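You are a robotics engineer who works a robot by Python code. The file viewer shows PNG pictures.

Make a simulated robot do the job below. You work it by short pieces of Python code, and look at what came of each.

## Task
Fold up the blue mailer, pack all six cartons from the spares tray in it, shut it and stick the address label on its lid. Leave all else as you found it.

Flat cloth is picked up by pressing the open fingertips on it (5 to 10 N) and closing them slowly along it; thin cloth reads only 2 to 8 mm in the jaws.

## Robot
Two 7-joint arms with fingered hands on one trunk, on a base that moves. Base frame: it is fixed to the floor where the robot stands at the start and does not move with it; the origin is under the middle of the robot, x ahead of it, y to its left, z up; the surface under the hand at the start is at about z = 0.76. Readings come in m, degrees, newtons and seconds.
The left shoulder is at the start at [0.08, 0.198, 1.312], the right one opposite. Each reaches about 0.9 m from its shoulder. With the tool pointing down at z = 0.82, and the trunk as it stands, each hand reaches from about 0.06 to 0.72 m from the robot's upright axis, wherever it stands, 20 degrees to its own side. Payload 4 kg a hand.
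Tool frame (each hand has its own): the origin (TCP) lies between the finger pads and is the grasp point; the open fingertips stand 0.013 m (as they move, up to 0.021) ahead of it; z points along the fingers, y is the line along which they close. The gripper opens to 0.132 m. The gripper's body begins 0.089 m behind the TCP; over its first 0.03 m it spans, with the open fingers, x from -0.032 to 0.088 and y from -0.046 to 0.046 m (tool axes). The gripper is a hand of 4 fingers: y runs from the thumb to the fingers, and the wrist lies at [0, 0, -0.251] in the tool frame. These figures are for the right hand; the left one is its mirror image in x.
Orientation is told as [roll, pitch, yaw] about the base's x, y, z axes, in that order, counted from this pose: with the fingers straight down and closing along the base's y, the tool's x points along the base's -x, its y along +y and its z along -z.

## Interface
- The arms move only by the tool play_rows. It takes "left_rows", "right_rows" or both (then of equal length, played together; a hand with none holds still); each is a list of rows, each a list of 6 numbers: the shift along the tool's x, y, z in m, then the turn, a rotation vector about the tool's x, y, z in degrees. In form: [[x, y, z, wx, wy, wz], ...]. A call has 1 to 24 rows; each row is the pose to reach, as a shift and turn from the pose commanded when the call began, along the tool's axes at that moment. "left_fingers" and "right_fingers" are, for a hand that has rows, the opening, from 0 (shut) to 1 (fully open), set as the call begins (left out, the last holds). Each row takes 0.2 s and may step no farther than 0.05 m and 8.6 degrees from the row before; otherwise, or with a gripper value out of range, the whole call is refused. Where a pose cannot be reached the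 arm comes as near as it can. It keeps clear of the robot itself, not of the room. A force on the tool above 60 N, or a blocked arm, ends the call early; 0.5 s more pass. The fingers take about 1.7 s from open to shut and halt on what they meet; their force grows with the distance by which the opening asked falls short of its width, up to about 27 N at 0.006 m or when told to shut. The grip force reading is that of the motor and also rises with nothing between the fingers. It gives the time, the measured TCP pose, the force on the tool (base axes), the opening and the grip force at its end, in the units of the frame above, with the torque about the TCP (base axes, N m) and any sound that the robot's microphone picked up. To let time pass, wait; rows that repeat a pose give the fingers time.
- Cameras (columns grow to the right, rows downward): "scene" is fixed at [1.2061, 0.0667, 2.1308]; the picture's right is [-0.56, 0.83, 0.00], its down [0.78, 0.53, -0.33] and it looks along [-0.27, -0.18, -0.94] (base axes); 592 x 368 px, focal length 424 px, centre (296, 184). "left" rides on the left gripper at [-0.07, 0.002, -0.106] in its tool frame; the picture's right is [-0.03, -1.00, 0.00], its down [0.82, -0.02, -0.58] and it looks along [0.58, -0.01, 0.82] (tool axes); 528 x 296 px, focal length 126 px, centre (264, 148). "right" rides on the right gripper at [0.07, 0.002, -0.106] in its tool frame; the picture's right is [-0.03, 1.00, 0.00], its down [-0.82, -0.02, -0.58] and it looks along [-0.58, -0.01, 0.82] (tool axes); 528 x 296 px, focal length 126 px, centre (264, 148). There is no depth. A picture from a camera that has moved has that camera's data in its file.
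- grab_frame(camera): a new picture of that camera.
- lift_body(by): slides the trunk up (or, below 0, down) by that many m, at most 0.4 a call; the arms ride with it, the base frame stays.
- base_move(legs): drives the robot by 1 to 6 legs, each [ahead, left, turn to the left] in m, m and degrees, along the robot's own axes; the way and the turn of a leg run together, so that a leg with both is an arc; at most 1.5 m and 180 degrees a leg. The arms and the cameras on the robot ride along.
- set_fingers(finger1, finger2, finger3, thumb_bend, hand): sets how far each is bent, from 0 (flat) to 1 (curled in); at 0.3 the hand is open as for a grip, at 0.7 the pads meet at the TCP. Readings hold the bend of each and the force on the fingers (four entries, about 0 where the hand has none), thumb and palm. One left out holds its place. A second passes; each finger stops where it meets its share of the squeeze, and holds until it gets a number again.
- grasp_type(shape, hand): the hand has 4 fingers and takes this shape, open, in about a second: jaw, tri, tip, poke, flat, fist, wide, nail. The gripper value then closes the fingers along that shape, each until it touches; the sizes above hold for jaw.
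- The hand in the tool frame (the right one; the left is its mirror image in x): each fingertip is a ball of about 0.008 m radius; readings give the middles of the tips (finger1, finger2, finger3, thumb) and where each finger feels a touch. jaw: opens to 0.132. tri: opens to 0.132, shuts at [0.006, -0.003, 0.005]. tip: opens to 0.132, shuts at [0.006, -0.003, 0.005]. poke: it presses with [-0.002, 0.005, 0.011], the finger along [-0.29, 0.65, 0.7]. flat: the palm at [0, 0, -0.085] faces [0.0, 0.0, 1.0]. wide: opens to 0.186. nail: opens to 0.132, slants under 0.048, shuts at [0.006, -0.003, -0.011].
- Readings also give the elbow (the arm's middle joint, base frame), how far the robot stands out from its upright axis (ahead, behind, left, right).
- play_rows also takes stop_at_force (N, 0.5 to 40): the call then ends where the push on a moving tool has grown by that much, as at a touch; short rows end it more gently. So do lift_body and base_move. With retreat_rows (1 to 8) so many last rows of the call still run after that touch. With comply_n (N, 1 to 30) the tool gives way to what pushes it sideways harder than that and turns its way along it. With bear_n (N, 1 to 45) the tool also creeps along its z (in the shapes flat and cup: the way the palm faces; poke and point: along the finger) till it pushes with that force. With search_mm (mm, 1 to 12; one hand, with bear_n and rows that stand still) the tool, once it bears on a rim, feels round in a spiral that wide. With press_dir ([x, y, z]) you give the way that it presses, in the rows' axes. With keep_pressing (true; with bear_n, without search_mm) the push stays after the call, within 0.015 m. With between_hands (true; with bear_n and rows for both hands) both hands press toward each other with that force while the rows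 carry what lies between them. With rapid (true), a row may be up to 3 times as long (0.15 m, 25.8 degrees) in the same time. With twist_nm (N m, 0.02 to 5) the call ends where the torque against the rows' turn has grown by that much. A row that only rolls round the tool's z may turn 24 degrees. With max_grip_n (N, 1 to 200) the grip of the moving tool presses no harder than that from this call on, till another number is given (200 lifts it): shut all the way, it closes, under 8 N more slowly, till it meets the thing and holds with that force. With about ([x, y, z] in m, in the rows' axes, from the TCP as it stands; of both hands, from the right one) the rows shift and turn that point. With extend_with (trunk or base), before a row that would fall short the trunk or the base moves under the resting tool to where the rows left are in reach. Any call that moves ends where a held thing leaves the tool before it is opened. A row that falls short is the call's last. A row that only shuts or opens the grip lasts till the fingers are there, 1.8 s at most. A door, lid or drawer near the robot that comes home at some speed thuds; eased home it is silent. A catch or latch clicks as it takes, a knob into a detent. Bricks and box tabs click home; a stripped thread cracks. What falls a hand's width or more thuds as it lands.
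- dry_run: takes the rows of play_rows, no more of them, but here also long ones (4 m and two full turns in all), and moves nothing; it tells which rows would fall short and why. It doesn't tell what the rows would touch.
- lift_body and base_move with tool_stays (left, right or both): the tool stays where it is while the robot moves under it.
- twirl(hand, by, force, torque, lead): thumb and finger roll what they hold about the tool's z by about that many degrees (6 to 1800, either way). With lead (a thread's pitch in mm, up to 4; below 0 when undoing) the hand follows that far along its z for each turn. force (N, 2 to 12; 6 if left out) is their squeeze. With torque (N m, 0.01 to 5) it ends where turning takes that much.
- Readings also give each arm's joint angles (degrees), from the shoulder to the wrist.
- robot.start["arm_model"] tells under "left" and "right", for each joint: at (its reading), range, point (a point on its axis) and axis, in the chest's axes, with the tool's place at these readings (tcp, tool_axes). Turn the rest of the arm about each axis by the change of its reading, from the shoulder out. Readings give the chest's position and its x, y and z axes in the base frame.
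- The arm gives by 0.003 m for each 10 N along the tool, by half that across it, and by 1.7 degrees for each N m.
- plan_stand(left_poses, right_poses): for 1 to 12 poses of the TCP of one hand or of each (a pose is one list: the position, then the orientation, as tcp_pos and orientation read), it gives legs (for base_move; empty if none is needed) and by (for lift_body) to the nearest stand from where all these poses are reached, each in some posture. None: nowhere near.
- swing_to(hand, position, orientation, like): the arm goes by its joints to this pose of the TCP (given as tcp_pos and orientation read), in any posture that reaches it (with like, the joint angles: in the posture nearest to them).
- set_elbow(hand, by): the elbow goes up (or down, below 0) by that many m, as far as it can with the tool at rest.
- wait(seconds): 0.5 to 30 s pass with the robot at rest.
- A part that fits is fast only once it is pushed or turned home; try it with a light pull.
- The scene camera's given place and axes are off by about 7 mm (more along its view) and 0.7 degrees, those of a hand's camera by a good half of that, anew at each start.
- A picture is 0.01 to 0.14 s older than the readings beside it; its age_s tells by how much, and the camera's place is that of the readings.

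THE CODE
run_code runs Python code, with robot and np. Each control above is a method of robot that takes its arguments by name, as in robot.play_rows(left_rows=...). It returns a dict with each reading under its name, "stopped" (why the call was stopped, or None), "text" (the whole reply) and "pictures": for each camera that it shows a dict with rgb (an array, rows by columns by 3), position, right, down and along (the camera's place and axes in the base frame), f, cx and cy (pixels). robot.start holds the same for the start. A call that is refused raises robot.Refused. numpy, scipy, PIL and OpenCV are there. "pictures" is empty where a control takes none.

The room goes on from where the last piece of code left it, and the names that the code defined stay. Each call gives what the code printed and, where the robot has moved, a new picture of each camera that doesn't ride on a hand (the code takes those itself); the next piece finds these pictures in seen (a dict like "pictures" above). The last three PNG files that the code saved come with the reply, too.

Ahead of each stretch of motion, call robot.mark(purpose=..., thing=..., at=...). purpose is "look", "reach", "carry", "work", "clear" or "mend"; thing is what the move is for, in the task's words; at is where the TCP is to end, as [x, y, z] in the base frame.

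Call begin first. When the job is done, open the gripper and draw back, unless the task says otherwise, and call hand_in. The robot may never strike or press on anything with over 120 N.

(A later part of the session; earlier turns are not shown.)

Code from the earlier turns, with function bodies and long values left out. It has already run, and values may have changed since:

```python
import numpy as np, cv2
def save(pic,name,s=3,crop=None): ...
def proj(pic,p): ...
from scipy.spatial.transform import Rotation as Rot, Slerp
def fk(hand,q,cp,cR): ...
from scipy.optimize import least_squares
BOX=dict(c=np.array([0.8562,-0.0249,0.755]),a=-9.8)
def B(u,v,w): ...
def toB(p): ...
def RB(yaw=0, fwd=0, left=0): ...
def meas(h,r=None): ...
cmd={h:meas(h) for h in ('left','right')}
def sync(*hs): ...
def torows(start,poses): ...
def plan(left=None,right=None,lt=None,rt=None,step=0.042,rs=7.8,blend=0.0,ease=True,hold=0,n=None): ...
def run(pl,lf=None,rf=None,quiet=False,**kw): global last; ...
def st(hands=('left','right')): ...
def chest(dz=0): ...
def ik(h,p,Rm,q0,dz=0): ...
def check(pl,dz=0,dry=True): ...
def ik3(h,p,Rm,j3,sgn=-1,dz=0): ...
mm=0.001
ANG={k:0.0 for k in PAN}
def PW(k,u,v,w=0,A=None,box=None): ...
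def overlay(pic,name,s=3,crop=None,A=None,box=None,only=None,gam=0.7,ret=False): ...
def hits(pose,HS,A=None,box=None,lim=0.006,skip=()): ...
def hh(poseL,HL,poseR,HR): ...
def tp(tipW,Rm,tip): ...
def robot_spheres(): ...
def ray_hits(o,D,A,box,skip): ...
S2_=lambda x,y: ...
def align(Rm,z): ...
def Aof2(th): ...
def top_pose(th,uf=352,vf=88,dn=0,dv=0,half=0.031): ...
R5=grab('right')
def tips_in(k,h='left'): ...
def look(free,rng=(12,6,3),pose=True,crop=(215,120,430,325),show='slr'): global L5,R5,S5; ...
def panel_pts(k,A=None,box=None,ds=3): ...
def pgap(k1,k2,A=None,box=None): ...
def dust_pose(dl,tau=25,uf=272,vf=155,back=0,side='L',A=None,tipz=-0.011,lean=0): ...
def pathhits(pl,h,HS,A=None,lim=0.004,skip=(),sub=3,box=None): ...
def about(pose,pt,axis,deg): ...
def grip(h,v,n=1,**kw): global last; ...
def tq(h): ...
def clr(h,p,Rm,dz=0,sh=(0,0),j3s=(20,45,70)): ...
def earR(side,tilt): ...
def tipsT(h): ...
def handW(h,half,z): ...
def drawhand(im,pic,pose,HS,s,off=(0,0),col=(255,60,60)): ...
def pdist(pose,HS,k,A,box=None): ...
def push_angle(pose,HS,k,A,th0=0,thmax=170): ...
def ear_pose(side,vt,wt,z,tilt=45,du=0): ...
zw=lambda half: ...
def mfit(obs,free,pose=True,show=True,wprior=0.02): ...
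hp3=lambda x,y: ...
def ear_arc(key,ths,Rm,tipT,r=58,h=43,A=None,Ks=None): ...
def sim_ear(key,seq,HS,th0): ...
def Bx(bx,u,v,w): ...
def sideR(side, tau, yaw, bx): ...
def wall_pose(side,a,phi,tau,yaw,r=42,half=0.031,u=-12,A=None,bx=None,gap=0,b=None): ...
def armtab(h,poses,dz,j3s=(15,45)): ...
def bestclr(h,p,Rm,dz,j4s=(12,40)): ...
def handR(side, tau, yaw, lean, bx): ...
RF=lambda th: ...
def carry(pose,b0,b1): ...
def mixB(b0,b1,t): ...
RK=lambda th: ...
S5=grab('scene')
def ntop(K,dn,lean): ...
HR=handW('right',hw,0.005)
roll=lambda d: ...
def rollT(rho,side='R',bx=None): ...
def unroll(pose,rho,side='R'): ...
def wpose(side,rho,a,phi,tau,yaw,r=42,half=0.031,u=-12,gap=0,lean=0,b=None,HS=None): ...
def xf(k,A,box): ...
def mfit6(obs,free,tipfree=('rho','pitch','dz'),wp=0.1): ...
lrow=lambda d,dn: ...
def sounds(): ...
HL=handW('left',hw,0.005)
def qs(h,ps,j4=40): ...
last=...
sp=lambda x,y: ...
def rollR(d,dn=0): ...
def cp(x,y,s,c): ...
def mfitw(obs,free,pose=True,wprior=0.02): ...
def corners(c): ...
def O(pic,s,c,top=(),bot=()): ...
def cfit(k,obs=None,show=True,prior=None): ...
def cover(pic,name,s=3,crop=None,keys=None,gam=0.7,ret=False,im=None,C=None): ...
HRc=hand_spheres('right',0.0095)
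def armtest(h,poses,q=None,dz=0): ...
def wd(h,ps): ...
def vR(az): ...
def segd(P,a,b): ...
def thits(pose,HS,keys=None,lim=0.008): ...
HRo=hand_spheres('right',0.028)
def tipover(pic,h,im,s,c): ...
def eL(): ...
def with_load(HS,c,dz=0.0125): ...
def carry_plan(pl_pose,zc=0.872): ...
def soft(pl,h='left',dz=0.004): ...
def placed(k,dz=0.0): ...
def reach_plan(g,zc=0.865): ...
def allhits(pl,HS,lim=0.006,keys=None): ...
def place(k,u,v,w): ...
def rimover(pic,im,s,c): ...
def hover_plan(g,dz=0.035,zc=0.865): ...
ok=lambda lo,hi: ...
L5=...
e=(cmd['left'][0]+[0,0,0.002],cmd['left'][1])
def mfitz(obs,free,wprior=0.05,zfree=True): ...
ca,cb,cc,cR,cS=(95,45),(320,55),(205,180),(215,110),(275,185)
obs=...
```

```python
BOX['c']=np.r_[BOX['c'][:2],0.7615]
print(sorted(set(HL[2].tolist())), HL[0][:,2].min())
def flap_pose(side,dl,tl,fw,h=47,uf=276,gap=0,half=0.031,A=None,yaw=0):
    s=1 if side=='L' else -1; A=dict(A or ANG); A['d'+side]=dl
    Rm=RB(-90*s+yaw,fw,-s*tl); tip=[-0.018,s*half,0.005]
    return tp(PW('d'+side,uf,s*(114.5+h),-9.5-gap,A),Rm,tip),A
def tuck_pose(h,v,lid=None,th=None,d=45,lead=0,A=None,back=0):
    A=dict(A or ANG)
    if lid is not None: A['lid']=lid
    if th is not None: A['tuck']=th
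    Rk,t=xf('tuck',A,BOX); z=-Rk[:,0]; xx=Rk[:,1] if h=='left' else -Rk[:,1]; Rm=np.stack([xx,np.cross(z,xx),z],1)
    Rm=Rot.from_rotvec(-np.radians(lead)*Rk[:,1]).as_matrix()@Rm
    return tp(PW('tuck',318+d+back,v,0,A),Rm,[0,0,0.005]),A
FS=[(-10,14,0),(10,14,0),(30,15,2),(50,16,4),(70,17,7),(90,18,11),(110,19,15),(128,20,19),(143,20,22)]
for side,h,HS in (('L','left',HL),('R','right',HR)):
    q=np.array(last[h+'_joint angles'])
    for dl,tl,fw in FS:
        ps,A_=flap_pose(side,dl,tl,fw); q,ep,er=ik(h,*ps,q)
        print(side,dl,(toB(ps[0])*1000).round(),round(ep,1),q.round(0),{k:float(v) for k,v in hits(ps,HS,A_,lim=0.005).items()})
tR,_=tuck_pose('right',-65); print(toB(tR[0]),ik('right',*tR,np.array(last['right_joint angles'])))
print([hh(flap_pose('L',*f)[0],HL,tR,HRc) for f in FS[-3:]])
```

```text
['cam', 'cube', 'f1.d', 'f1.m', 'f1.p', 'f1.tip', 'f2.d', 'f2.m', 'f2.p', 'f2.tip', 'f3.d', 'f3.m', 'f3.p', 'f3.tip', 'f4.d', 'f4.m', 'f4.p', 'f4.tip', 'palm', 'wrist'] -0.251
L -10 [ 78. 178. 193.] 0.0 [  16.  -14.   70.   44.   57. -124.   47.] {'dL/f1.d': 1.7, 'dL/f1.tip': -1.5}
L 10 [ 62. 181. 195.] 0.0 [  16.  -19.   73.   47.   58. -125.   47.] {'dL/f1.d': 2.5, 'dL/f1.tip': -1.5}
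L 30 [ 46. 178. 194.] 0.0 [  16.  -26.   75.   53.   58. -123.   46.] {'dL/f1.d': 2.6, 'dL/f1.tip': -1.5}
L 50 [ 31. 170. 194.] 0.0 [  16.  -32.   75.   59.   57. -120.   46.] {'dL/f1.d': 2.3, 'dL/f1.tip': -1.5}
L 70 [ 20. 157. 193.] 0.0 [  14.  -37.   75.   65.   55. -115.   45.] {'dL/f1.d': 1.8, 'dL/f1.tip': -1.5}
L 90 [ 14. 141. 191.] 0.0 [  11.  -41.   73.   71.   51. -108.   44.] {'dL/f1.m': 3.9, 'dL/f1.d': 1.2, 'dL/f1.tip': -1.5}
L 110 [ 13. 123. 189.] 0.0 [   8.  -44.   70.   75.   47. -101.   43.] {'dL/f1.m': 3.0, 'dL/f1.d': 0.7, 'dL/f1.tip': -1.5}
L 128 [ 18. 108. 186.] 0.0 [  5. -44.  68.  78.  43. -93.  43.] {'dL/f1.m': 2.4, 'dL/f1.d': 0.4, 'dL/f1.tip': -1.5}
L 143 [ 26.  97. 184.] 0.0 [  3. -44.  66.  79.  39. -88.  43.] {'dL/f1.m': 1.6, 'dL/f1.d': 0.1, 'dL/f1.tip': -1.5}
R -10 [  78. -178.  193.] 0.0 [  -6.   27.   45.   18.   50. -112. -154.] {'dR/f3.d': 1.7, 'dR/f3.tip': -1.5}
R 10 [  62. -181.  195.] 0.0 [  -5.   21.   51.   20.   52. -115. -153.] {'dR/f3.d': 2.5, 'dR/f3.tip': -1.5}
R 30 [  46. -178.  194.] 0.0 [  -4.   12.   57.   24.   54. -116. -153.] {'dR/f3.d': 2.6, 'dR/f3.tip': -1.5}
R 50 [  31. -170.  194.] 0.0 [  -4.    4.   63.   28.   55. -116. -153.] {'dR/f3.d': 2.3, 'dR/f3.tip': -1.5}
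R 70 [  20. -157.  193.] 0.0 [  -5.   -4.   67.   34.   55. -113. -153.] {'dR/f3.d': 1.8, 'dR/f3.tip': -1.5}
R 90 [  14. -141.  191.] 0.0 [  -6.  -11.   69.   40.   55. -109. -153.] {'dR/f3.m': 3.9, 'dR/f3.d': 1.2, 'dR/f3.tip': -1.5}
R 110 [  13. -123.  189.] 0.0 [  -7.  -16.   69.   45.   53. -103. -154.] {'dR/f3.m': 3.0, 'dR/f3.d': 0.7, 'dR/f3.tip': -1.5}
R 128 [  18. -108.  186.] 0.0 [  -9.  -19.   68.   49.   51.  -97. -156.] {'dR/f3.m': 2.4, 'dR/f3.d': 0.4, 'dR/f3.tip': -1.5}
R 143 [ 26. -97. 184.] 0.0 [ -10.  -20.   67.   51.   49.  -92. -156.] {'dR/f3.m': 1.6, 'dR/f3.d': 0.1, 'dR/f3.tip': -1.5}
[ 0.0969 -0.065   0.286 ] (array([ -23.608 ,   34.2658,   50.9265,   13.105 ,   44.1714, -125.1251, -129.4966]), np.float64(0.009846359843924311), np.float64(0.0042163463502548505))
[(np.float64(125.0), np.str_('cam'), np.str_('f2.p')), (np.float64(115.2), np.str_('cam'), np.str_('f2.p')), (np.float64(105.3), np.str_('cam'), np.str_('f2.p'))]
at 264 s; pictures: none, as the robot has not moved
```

```python
def flap_pose(side,dl,tl,fw,h=47,uf=276,gap=0,half=0.031,A=None,yaw=0):
    s=1 if side=='L' else -1; A=dict(A or ANG); A['d'+side]=dl
    Rm=RB(-90*s+yaw,fw,-s*tl); tip=[-0.018,s*half,0.005]
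    return tp(PW('d'+side,uf,s*(114.5+h),-10.5-gap,A),Rm,tip),A
def tuck_pose(h,v,lid=None,th=None,d=45,lead=0,A=None,back=0):
    A=dict(A or ANG)
    if lid is not None: A['lid']=lid
    if th is not None: A['tuck']=th
    Rk,t=xf('tuck',A,BOX); z=-Rk[:,0]; xx=Rk[:,1] if h=='left' else -Rk[:,1]; Rm=np.stack([xx,np.cross(z,xx),z],1)
    Rm=Rot.from_rotvec(-np.radians(lead)*Rk[:,1]).as_matrix()@Rm
    return tp(PW('tuck',318+d+back,v,-1.25,A),Rm,[0,0,0.005]),A
def sp2(h,wps,n=None,**kw): return plan(**{h:wps},n=n,**kw)[h]
def pad(pl,delay=None):
    delay=delay or {}; pl={h:[cmd[h]]*delay.get(h,0)+list(v) for h,v in pl.items()}; n=max(len(v) for v in pl.values())
    return {h:v+[v[-1]]*(n-len(v)) for h,v in pl.items()}
def minhh(pl,HSl,HSr): return min((hh(l,HSl,r,HSr) for l,r in zip(pl['left'],pl['right'])),key=lambda x:x[0])
sync('right')
tR,_=tuck_pose('right',-65); f0,_=flap_pose('L',-10,14,0,gap=10)
R0=cmd['left'][1]
Lp=sp2('left',[(cmd['left'][0]+[0,0,0.05],R0),(B(0.008,0.02,0.17),R0),(B(0.03,0.15,0.25),f0[1]),(f0[0]+[0,0,0.05],f0[1]),f0],blend=0.02)
Rq=sp2('right',[(tuck_pose('right',-165,back=4)[0][0],tR[1]),tR],blend=0.03,step=0.035)
pl=pad({'left':Lp,'right':Rq},{'right':len(Lp)-len(Rq)}); check(pl)
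print(pathhits(pl,'left',HL,lim=0.012),pathhits(pl,'right',HRo,lim=0.015),minhh(pl,HL,HRo))
```

```text
left 12 rows; ik err [0.003 0.001 0.224] q end [  16.  -11.   69.   42.   57. -123.   46.]
right 12 rows; ik err [0.003 0.001 0.178] q end [ -24.   35.   51.   12.   44. -124. -130.]
every row is in reach
left fingertips at the last pose, as now bent (base frame): [[0.984, 0.222, 0.955], [0.982, 0.257, 0.946], [0.919, 0.251, 0.946], [0.923, 0.216, 0.955]]
right fingertips at the last pose, as now bent (base frame): [[0.958, -0.021, 1.043], [0.955, 0.014, 1.043], [1.011, 0.02, 1.041], [1.014, -0.017, 1.041]]
{'tuck/f1.p': (8.5, 7), 'tuck/f1.m': (11.3, 7), 'dL/f1.tip': (7.5, 10), 'dL/f2.tip': (8.1, 10)} {} (np.float64(90.0), np.str_('wrist'), np.str_('cube'))
at 264 s; pictures: scene
```

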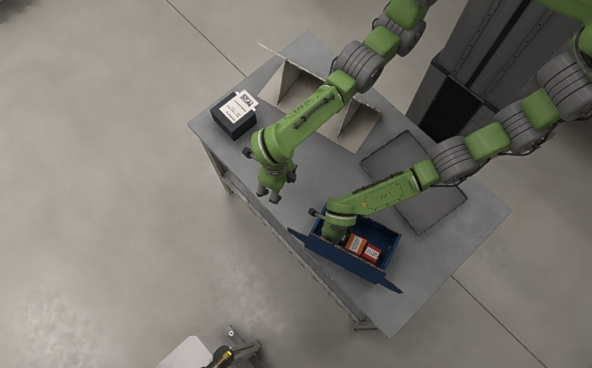

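```python
robot.mark(purpose='reach',thing='left dust flap of the lid',at=f0[0].tolist())
run(pl); look(None,crop=(265,165,450,320))
```

```text
t 267.6 stopped: None | chest z 1.4072 |  []
  left B [0.089  0.1768 0.1921] err mm [-0.3  0.9 -0.6] 0.1deg F_B [-0.1  0.9 -0.4] open 0.0464 gf 0.1 ff [0.0, 0.1, 0.0, 0.1, 0.0, 0.0] q [16.0, -13.1, 72.3, 39.5, 55.9, -121.3, 44.8]
  right B [ 0.0968 -0.0639  0.286 ] err mm [-1.4  1.1  0. ] 0.1deg F_B [ 0.4 -0.5  0.5] open 0.0405 gf 0.0 ff [0.0, 0.0, 0.0, 0.0, 0.1, 0.0] q [-23.9, 33.6, 52.9, 11.6, 43.7, -124.4, -129.8]
  board clearance 0.186
at 268 s; pictures: scene, s.png, l.png, r.png
```

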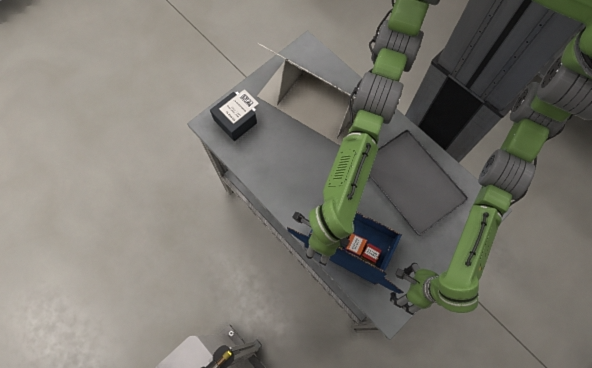

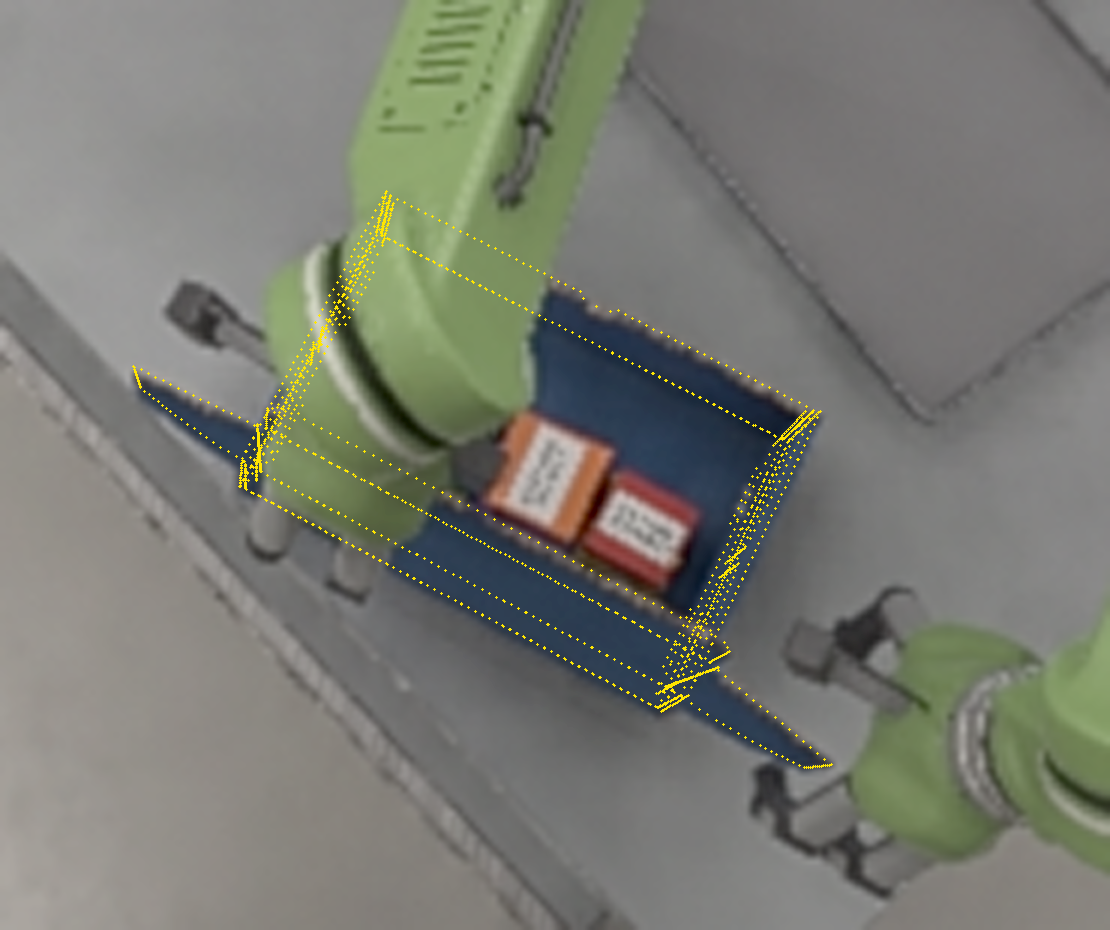

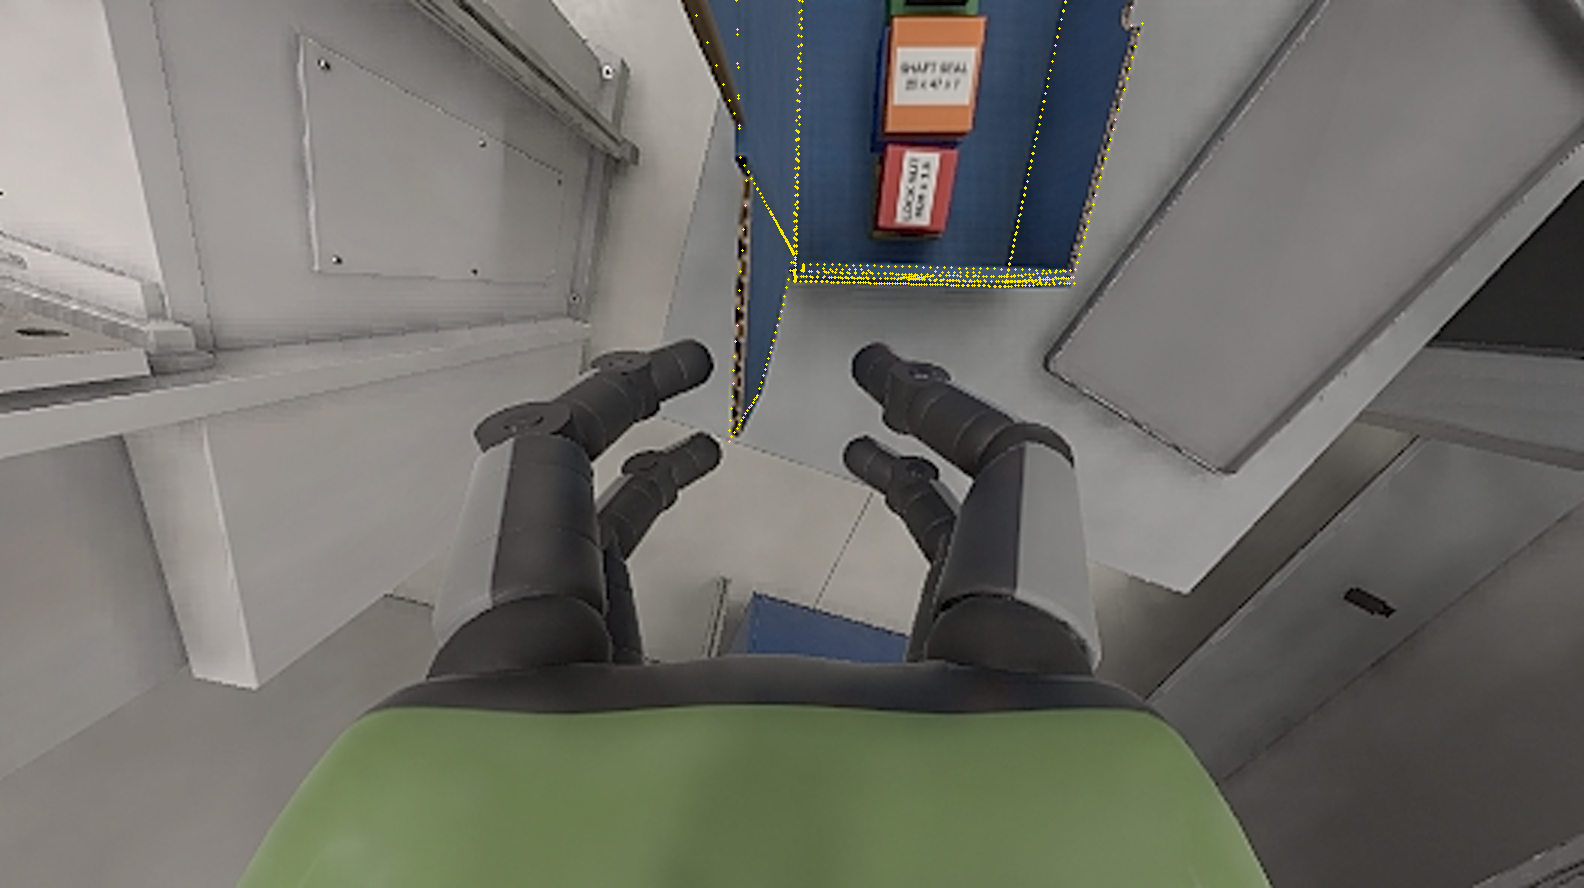

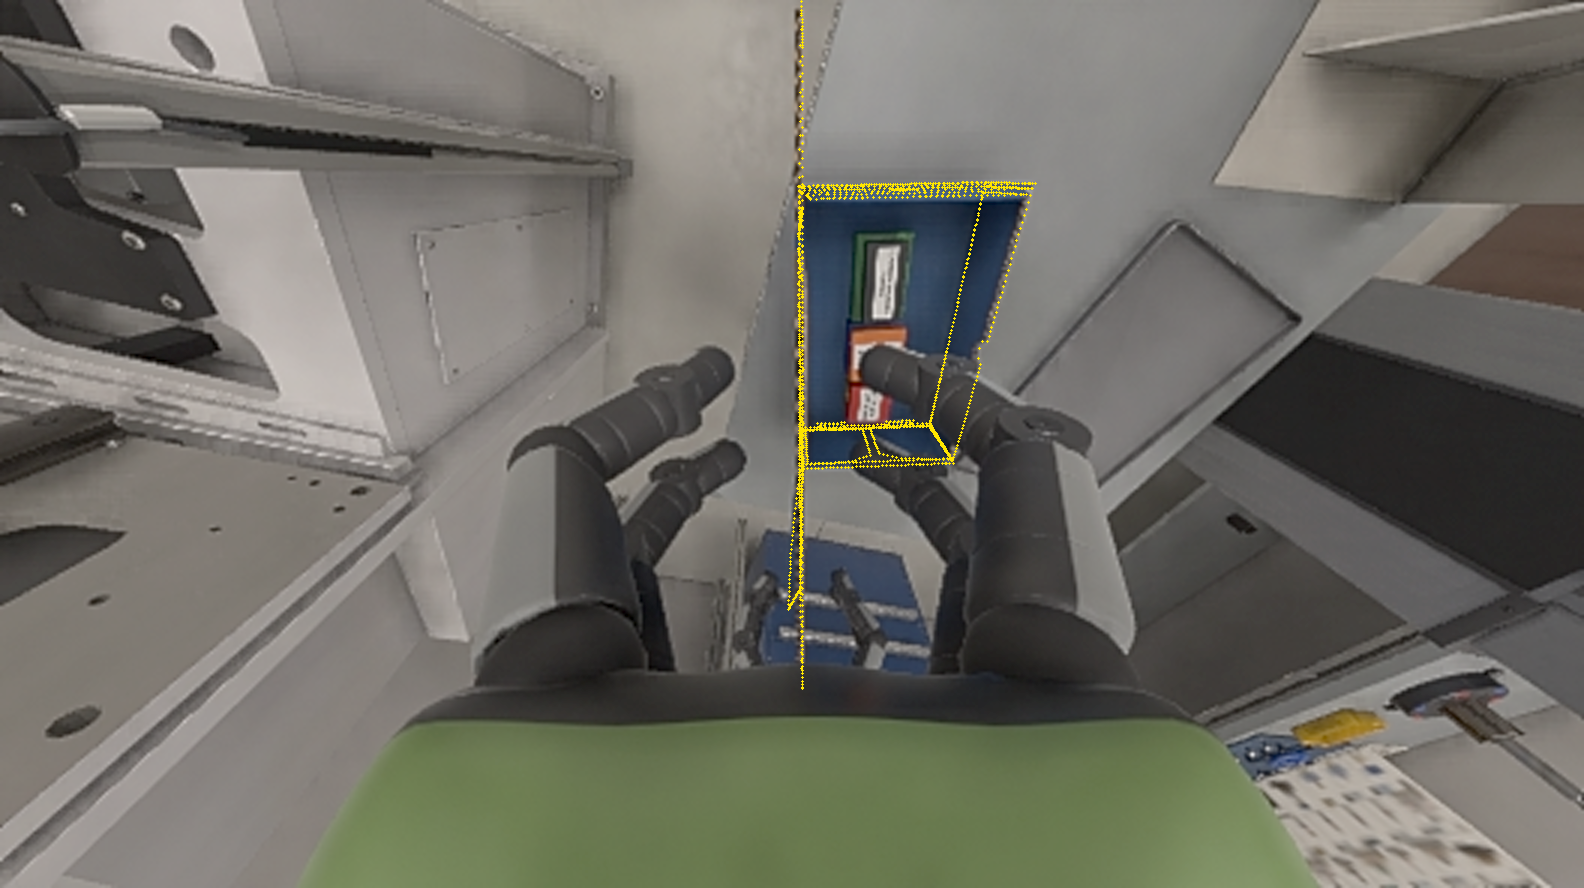

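```python
robot.mark(purpose='reach',thing='tuck flap of the lid',at=cmd['right'][0].tolist())
grip('right',0,1,max_grip_n=16)
FS=[(-6,14,0),(10,14,0),(30,15,2),(50,16,4),(70,17,7),(90,18,11),(108,19,15),(123,20,18),(135,20,21),(143,20,22)]
Lp=[flap_pose('L',*f)[0] for f in FS]
robot.mark(purpose='work',thing='left dust flap of the lid',at=Lp[-1][0].tolist())
run({'left':Lp}); st(('right',)); ANG['dL']=143; look(None,crop=(265,165,450,320),show='lr')
```

```text
t 269.9 stopped: None | chest z 1.4071 |  []
  right B [ 0.0963 -0.0637  0.2859] err mm [-1.8  1.3 -0.1] 0.1deg F_B [ 0.1  1.2 -0.4] open 0.0 gf 16.0 ff [10.7, 9.6, 8.5, 0.0, 11.8, 0.1] q [-23.9, 33.4, 53.1, 11.5, 43.8, -124.6, -129.7]
  board clearance 0.186
t 271.9 stopped: stopped in row 6 (left hand): the arm was blocked (arm near the robot's body); the commanded pose is now the measured one | chest z 1.4076 |  []
  left B [0.0302 0.171  0.1945] err mm [0. 0. 0.] 0.0deg F_B [1.1 0.4 0.9] open 0.047 gf 0.1 ff [1.3, 0.0, 0.0, 0.0, 0.0, 0.1] q [15.9, -36.0, 80.6, 56.2, 55.1, -116.8, 43.3]
t 271.9 stopped: stopped in row 6 (left hand): the arm was blocked (arm near the robot's body); the commanded pose is now the measured one | chest z 1.4076 |  []
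  right B [ 0.0969 -0.0644  0.2859] err mm [-1.2  0.6 -0.1] 0.8deg F_B [ 0.1 -0.9 -0.3] open 0.0 gf 16.5 ff [15.1, 15.2, 11.4, 0.0, 17.4, 0.1] q [-23.9, 33.7, 52.7, 11.5, 43.5, -124.7, -130.1]
  board clearance 0.187
at 272 s; pictures: scene, l.png, r.png
```

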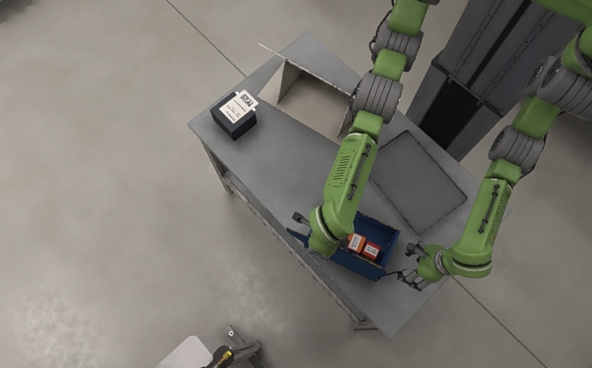

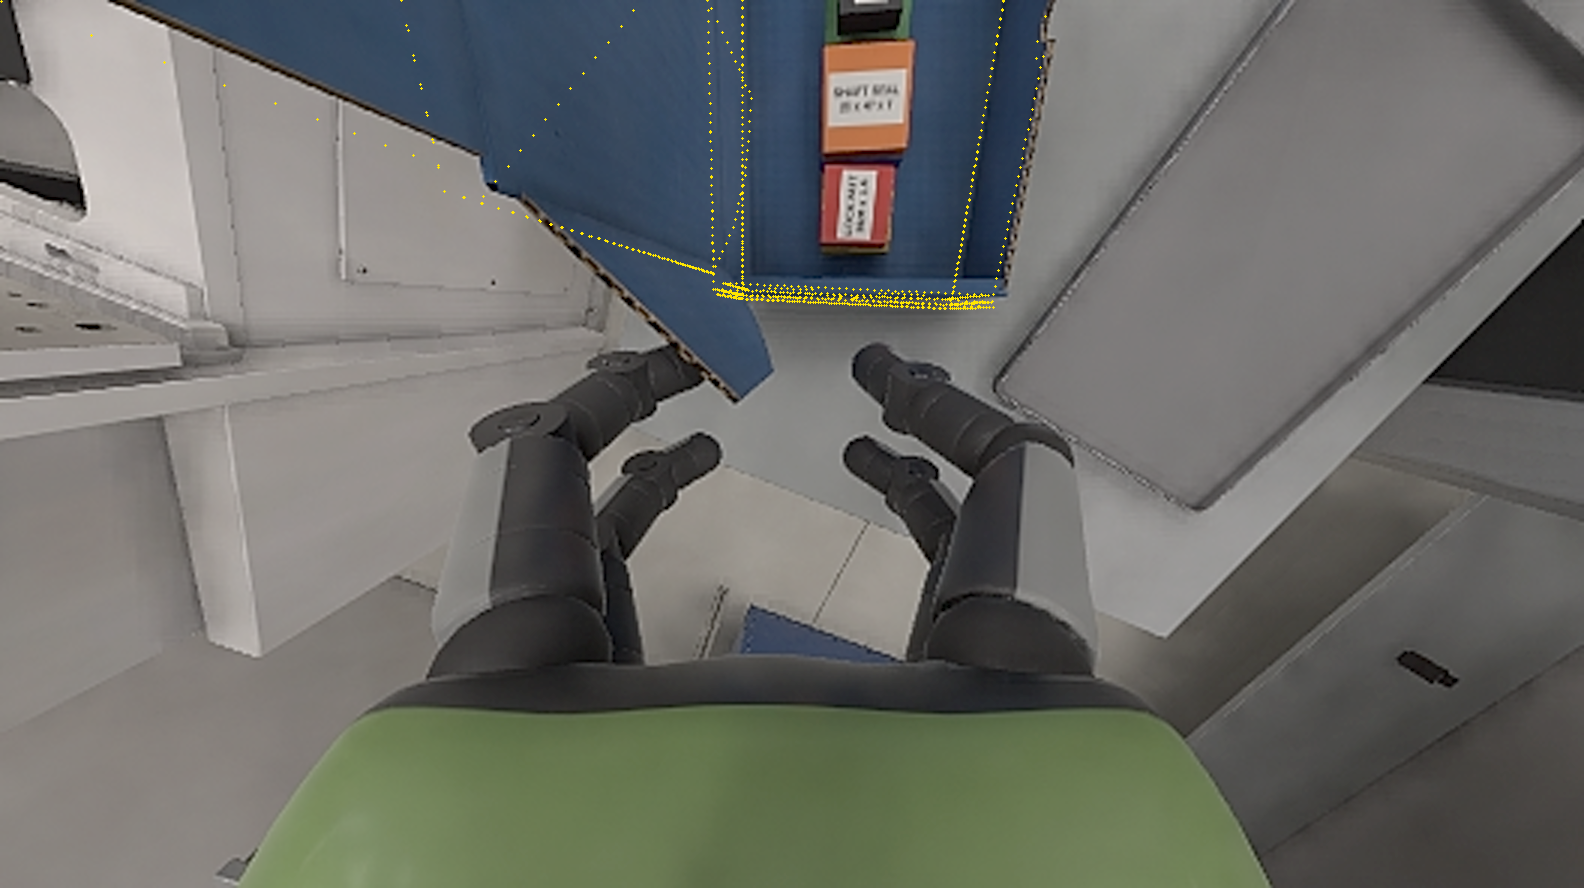

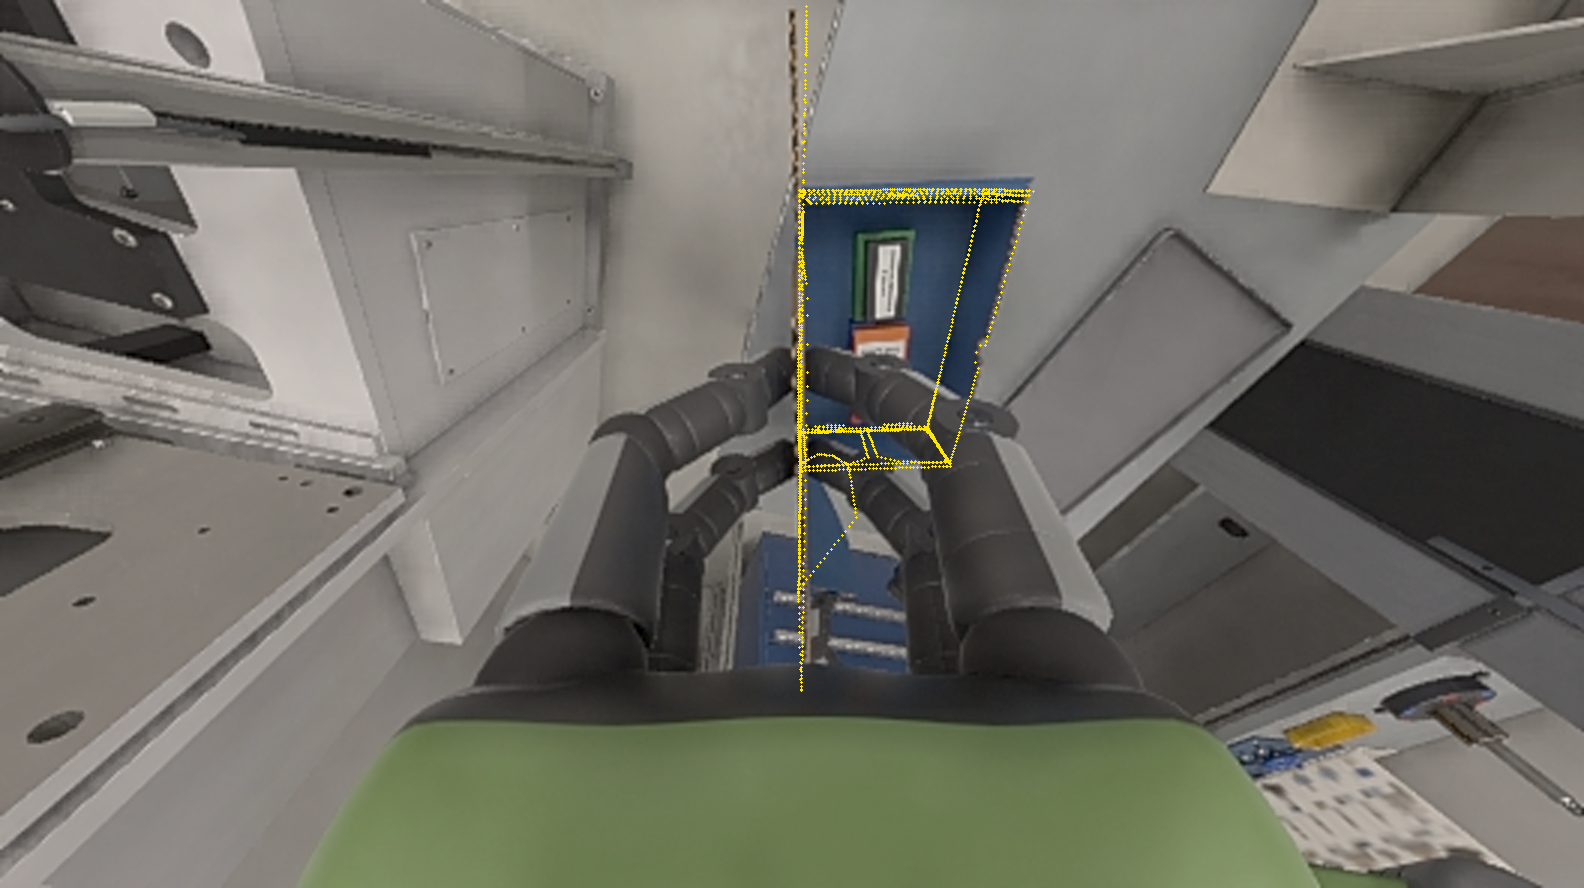

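```python
print(last['text'][:250]); print(last['left_elbow'],last['right_elbow'],last['chest position'])
for h in ('left','right'): print(np.round(fk(h,last[h+'_joint angles'],*chest())[0],3))
print(robot.dry_run(left_rows=torows(cmd['left'],Lp[4:]))['text'])
```

```text
time_s: 271.9
left_tcp_pos: [0.8953, 0.2264, 0.956]
left_orientation: [4.7, -16.2, -84.4]
left_wrist_force: [1.1, 0.5, 0.9]
left_ft_torque: [-0.04, -0.03, 0.03]
left_opening: 0.047
left_grasp_force: 0.1
left_shape: wide
left_bend: [0.56, 0.56, 0.56, 
[0.5596, 0.2675, 1.1781] [0.6887, -0.0664, 1.2927] [0.3991, 0.0887, 1.4076]
[[0.516 0.268 1.507]
 [0.516 0.267 1.407]
 [0.417 0.26  1.272]
 [0.56  0.27  1.177]
 [0.662 0.278 1.16 ]
 [0.865 0.294 1.198]
 [0.873 0.275 1.131]
 [0.894 0.226 0.957]]
[[ 0.436 -0.12   1.508]
 [ 0.436 -0.12   1.408]
 [ 0.527 -0.1    1.268]
 [ 0.693 -0.064  1.293]
 [ 0.792 -0.042  1.27 ]
 [ 0.993  0.002  1.298]
 [ 0.99   0.001  1.228]
 [ 0.983 -0.001  1.047]]
every row is in reach
left fingertips at the last pose, as now bent (base frame): [[0.926, 0.14, 0.958], [0.923, 0.174, 0.946], [0.866, 0.16, 0.924], [0.87, 0.126, 0.937]]
at 272 s; pictures: scene
```

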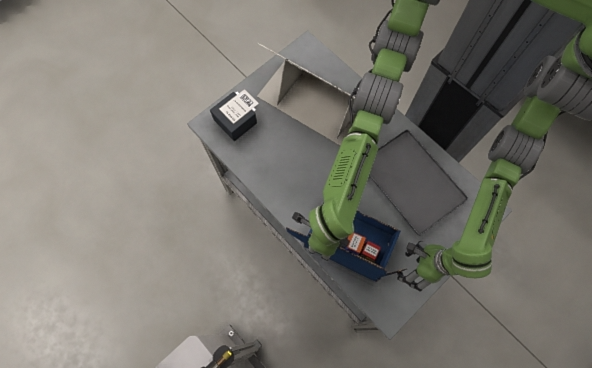

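```python
ANG['dL']=45; z0=(0,0)
obs=[(L5,cp(1005,295,3,z0),'AL',(-82,202,-2.5)),(L5,cp(490,187,3,z0),'lid',(318,114.5,-1)),(L5,cp(738,402,3,z0),'dL',(288,181,-1)),(L5,cp(773,370,3,z0),'dL',(228,181,-1)),(L5,cp(1048,60,3,z0),'F',(-156.5,30,-1),(-156.5,60,-1)),(L5,cp(1012,250,3,z0),'F',(-156.5,100,-1),(-156.5,60,-1)),
(L5,cp(750,278,3,z0),'BL',(70,208.5,-2),(0,208.5,-2)),(L5,cp(980,281,3,z0),'BL',(-70,208.5,-2),(0,208.5,-2)),(L5,cp(300,82,3,z0),'tuck',(350,110,-1),(340,110,-1)),
(R5,cp(1033,180,3,z0),'AR',(-82,-202,-2.5)),(R5,cp(792,15,3,z0),'tuck',(386,-92,-1),(386,-80,-1)),(R5,cp(796,330,3,z0),'tuck',(386,-70,-1),(386,-60,-1))]
mfitz(obs,['lid','tuck','dL'],zfree=False,wprior=0.2); overlay(L5,'l.png',4,(100,0,400,200)); tips_in('dL','left')
```

```text
box [0.8814 0.0482 0.7615] 7.32 {'lid': -1.4, 'tuck': -0.5, 'dL': 42.5} [1.3 3.3 0.9 1.3 0.2 0.1 0.3 0.1 0.1 2.8 0.4 0.6]
[[278.0, 161.0, -11.0], [267.0, 186.0, -36.0], [259.0, 228.0, 10.0], [269.0, 202.0, 34.0]]
at 272 s; pictures: l.png
```

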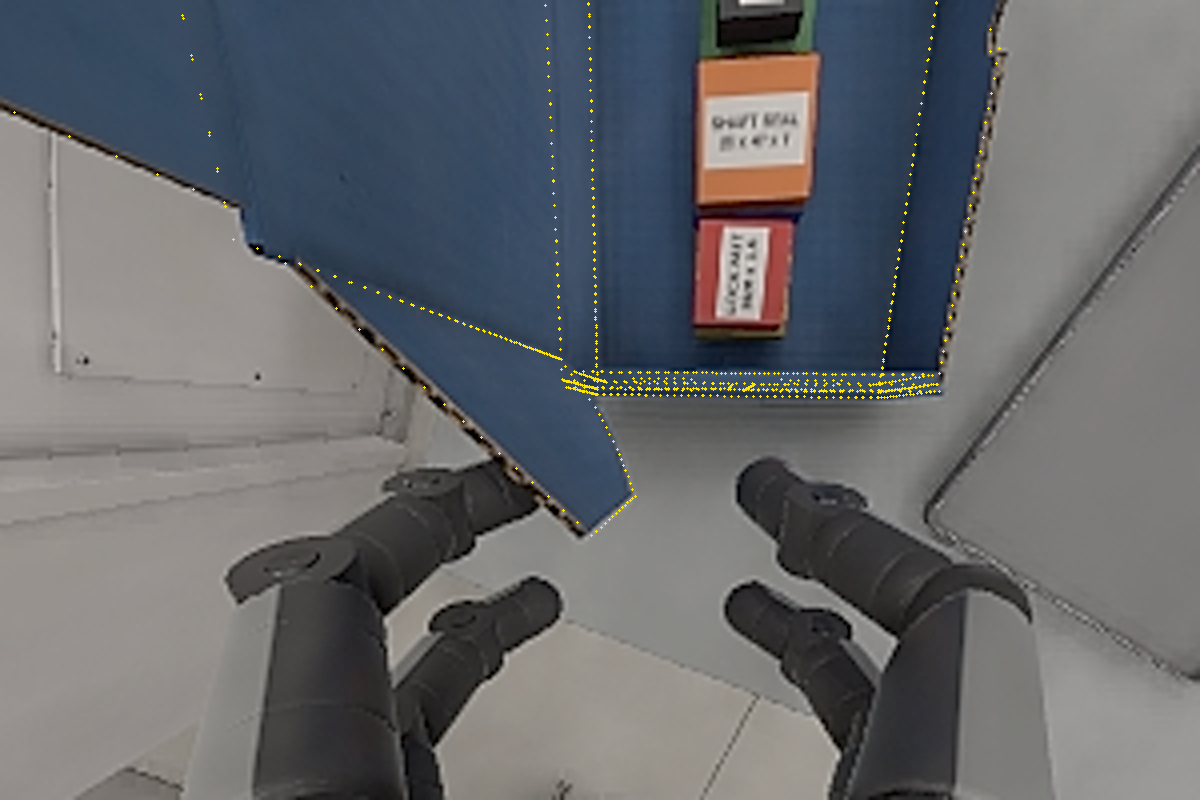

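```python
FS=[(56,16.5,5),(72,17,8),(90,18,11),(108,19,15),(122,20,18),(133,20,21),(141,20,22)]
Lp=[flap_pose('L',*f)[0] for f in FS]; pl={'left':Lp}; check(pl)
robot.mark(purpose='work',thing='left dust flap of the lid',at=Lp[-1][0].tolist())
run(pl); st(('right',)); ANG['dL']=141; look(None,crop=(265,165,450,320),show='lr')
```

```text
left 7 rows; ik err [0.001 0.001 0.316] q end [  1. -49.  71.  76.  36. -84.  45.]
every row is in reach
left fingertips at the last pose, as now bent (base frame): [[0.92, 0.138, 0.958], [0.916, 0.171, 0.946], [0.859, 0.156, 0.923], [0.864, 0.121, 0.936]]
t 273.2 stopped: stopped in row 2 (left hand): the arm was blocked (arm near the robot's body); the commanded pose is now the measured one | chest z 1.4076 |  []
  left B [0.0312 0.1721 0.1958] err mm [0. 0. 0.] 0.0deg F_B [1.4 1.3 0.7] open 0.0457 gf 0.0 ff [1.4, 0.1, 0.0, 0.0, 0.0, 0.0] q [15.2, -37.7, 81.2, 57.2, 54.6, -116.1, 44.5]
t 273.2 stopped: stopped in row 2 (left hand): the arm was blocked (arm near the robot's body); the commanded pose is now the measured one | chest z 1.4076 |  []
  right B [ 0.0943 -0.0625  0.2855] err mm [-2.7  0.6 -0.5] 1.1deg F_B [-1.1 -2.  -0.3] open 0.0 gf 16.5 ff [14.8, 15.0, 12.1, 0.1, 16.8, 0.0] q [-23.9, 33.8, 52.6, 11.4, 43.6, -124.9, -130.3]
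  board clearance 0.187
at 273 s; pictures: scene, l.png, r.png
```

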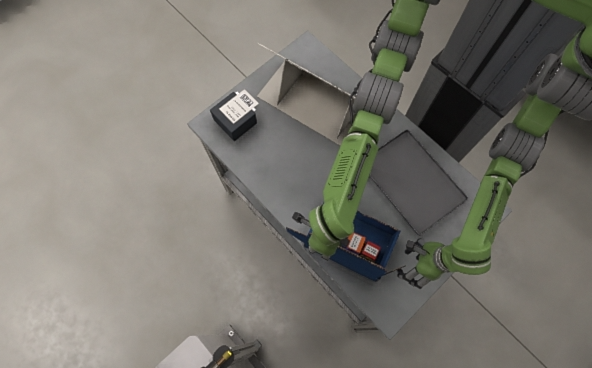

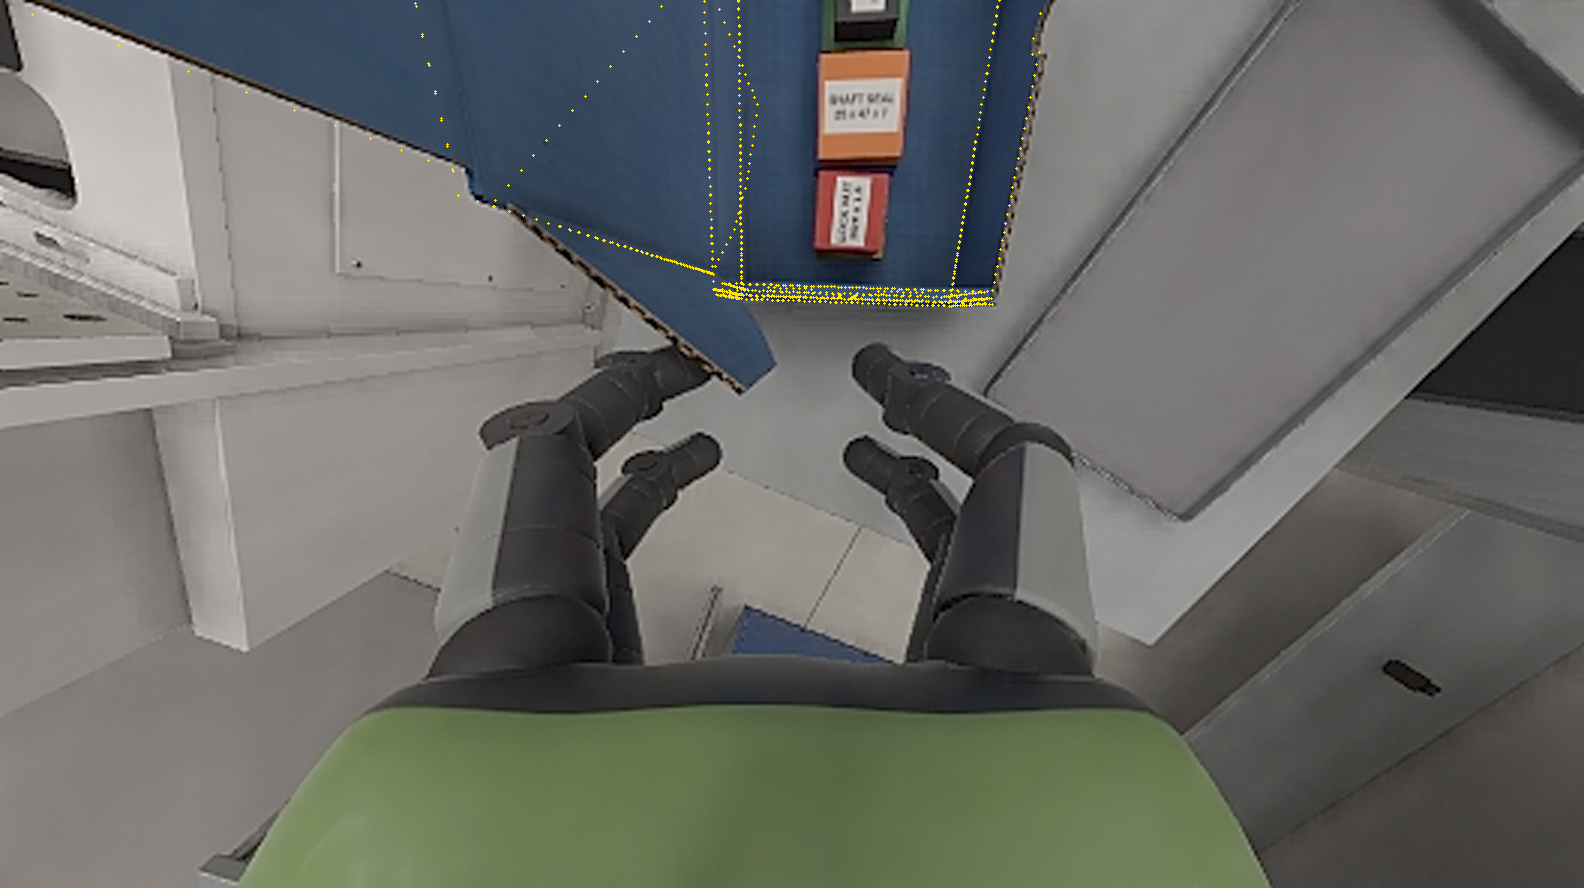

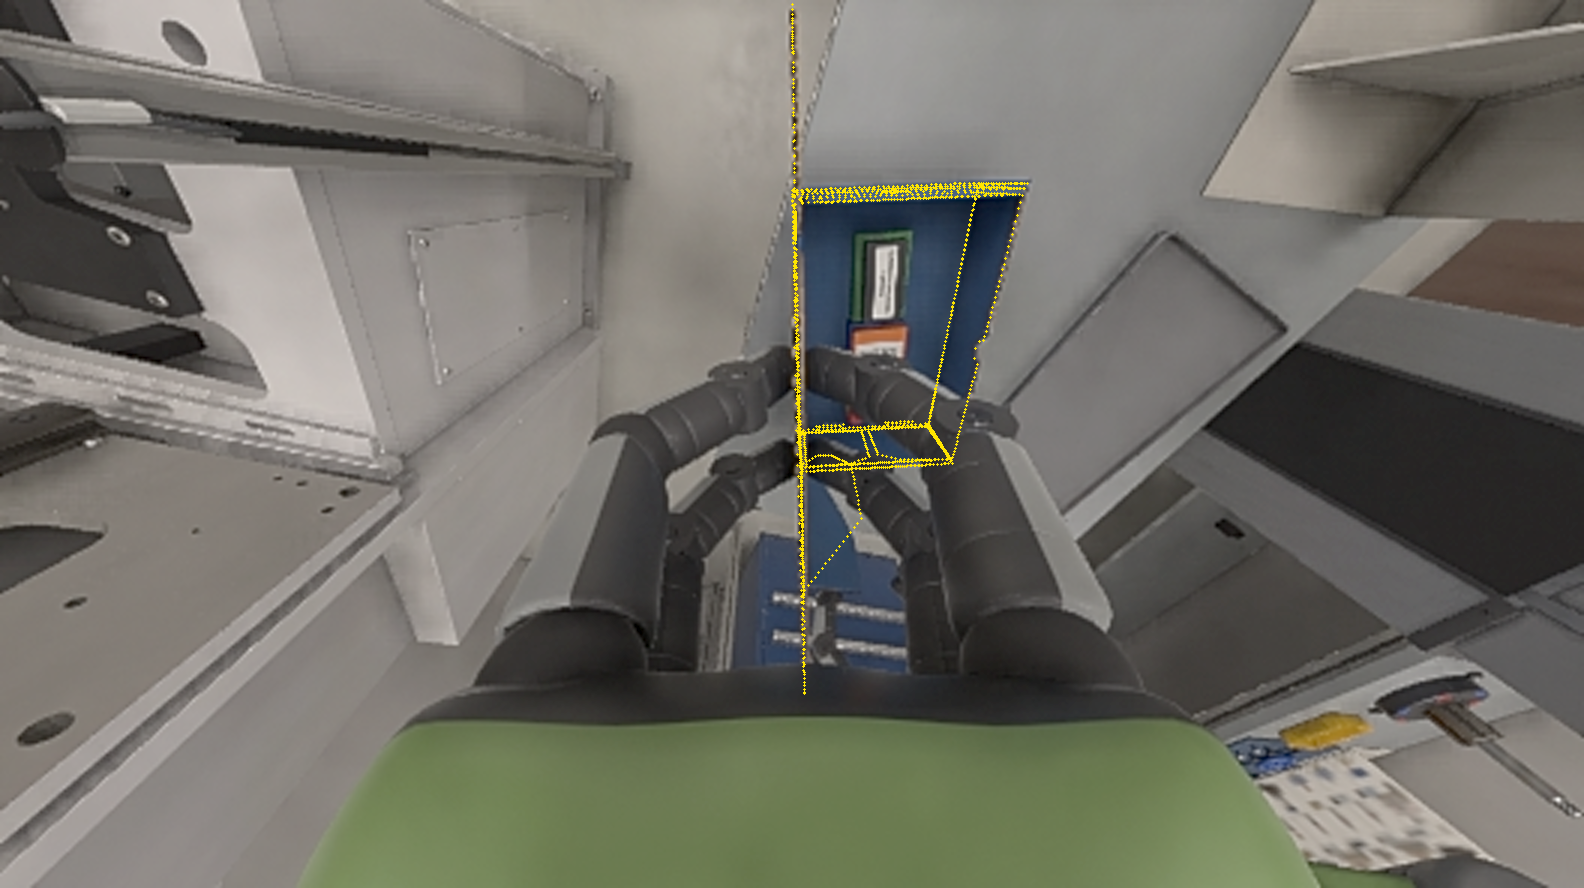

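```python
p,Rm=meas('left')
for j3 in (81,70,60,50,40,30):
    q,cst=ik3('left',p,Rm,j3); pts=fk('left',q,*chest())[0]; print(j3,q.round(0),round(cst,3),'j3 at',pts[2].round(3),'elbow',pts[3].round(3))
for j3 in (70,55,40):
    q,cst=ik3('left',*Lp[-1],j3); pts=fk('left',q,*chest())[0]; print('end',j3,q.round(0),round(cst,3),pts[2].round(3),pts[3].round(3))
```

```text
81 [  15.  -37.   81.   57.   55. -116.   45.] 0.0 j3 at [0.414 0.261 1.274] elbow [0.556 0.27  1.177]
70 [  15.  -32.   70.   67.   58. -122.   49.] 0.0 j3 at [0.427 0.262 1.265] elbow [0.558 0.27  1.155]
60 [  15.  -27.   60.   75.   62. -128.   53.] 0.0 j3 at [0.44  0.262 1.257] elbow [0.561 0.27  1.136]
50 [  15.  -21.   50.   83.   65. -133.   58.] 0.0 j3 at [0.454 0.263 1.251] elbow [0.565 0.27  1.12 ]
40 [  15.  -16.   40.   90.   69. -137.   62.] 0.0 j3 at [0.468 0.264 1.246] elbow [0.569 0.271 1.107]
30 [  15.  -11.   30.   97.   72. -141.   65.] 0.0 j3 at [0.484 0.265 1.242] elbow [0.573 0.271 1.095]
end 70 [  1. -48.  70.  77.  36. -85.  45.] 0.0 [0.392 0.29  1.296] [0.485 0.273 1.153]
end 55 [  1. -40.  55.  89.  38. -91.  49.] 0.0 [0.41  0.287 1.278] [0.487 0.272 1.126]
end 40 [  1. -31.  40.  99.  40. -97.  52.] 0.0 [0.43  0.283 1.263] [0.491 0.271 1.103]
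at 273 s; pictures: none, as the robot has not moved
```

```python
robot.mark(purpose='mend',thing='left dust flap of the lid',at=cmd['left'][0].tolist())
last=robot.set_elbow(hand='left',by=-0.065); st(('left',)); print(last['left_elbow'])
FS=[(62,16.5,5),(77,17,8),(93,18,11),(108,19,14),(122,20,17),(133,20,19),(141,20,20)]
Lp=[flap_pose('L',*f)[0] for f in FS]; pl={'left':Lp}
robot.mark(purpose='work',thing='left dust flap of the lid',at=Lp[-1][0].tolist())
run(pl); st(('right',)); ANG['dL']=141; look(None,crop=(265,165,450,320),show='lr')
```

```text
t 274.6 stopped: None | chest z 1.4089 |  []
  left B [0.0298 0.1709 0.1946] err mm [-1.5 -1.1 -1.2] 0.2deg F_B [ 0.2  0.3 -0.8] open 0.0464 gf 0.0 ff [1.2, 0.1, 0.1, 0.1, 0.1, 0.0] q [15.2, -37.8, 81.2, 57.2, 54.6, -116.1, 44.5]
[0.5513, 0.267, 1.1772]
t 275.9 stopped: stopped in row 2 (left hand): the arm was blocked (arm near the robot's body); the commanded pose is now the measured one | chest z 1.4089 |  []
  left B [0.0269 0.1683 0.1946] err mm [0. 0. 0.] 0.0deg F_B [ 1.3  0.8 -0.2] open 0.0473 gf 0.1 ff [1.3, 0.0, 0.0, 0.0, 0.0, 0.0] q [14.9, -38.7, 81.4, 57.8, 54.5, -115.5, 44.9]
t 275.9 stopped: stopped in row 2 (left hand): the arm was blocked (arm near the robot's body); the commanded pose is now the measured one | chest z 1.4089 |  []
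  right B [ 0.0953 -0.0633  0.2855] err mm [-1.7 -0.3 -0.5] 1.3deg F_B [-0.7 -1.  -0.2] open 0.0 gf 15.4 ff [14.6, 15.4, 12.8, 0.1, 16.3, 0.1] q [-24.0, 34.0, 52.5, 11.3, 43.4, -125.0, -130.4]
  board clearance 0.188
at 276 s; pictures: scene, l.png, r.png
```

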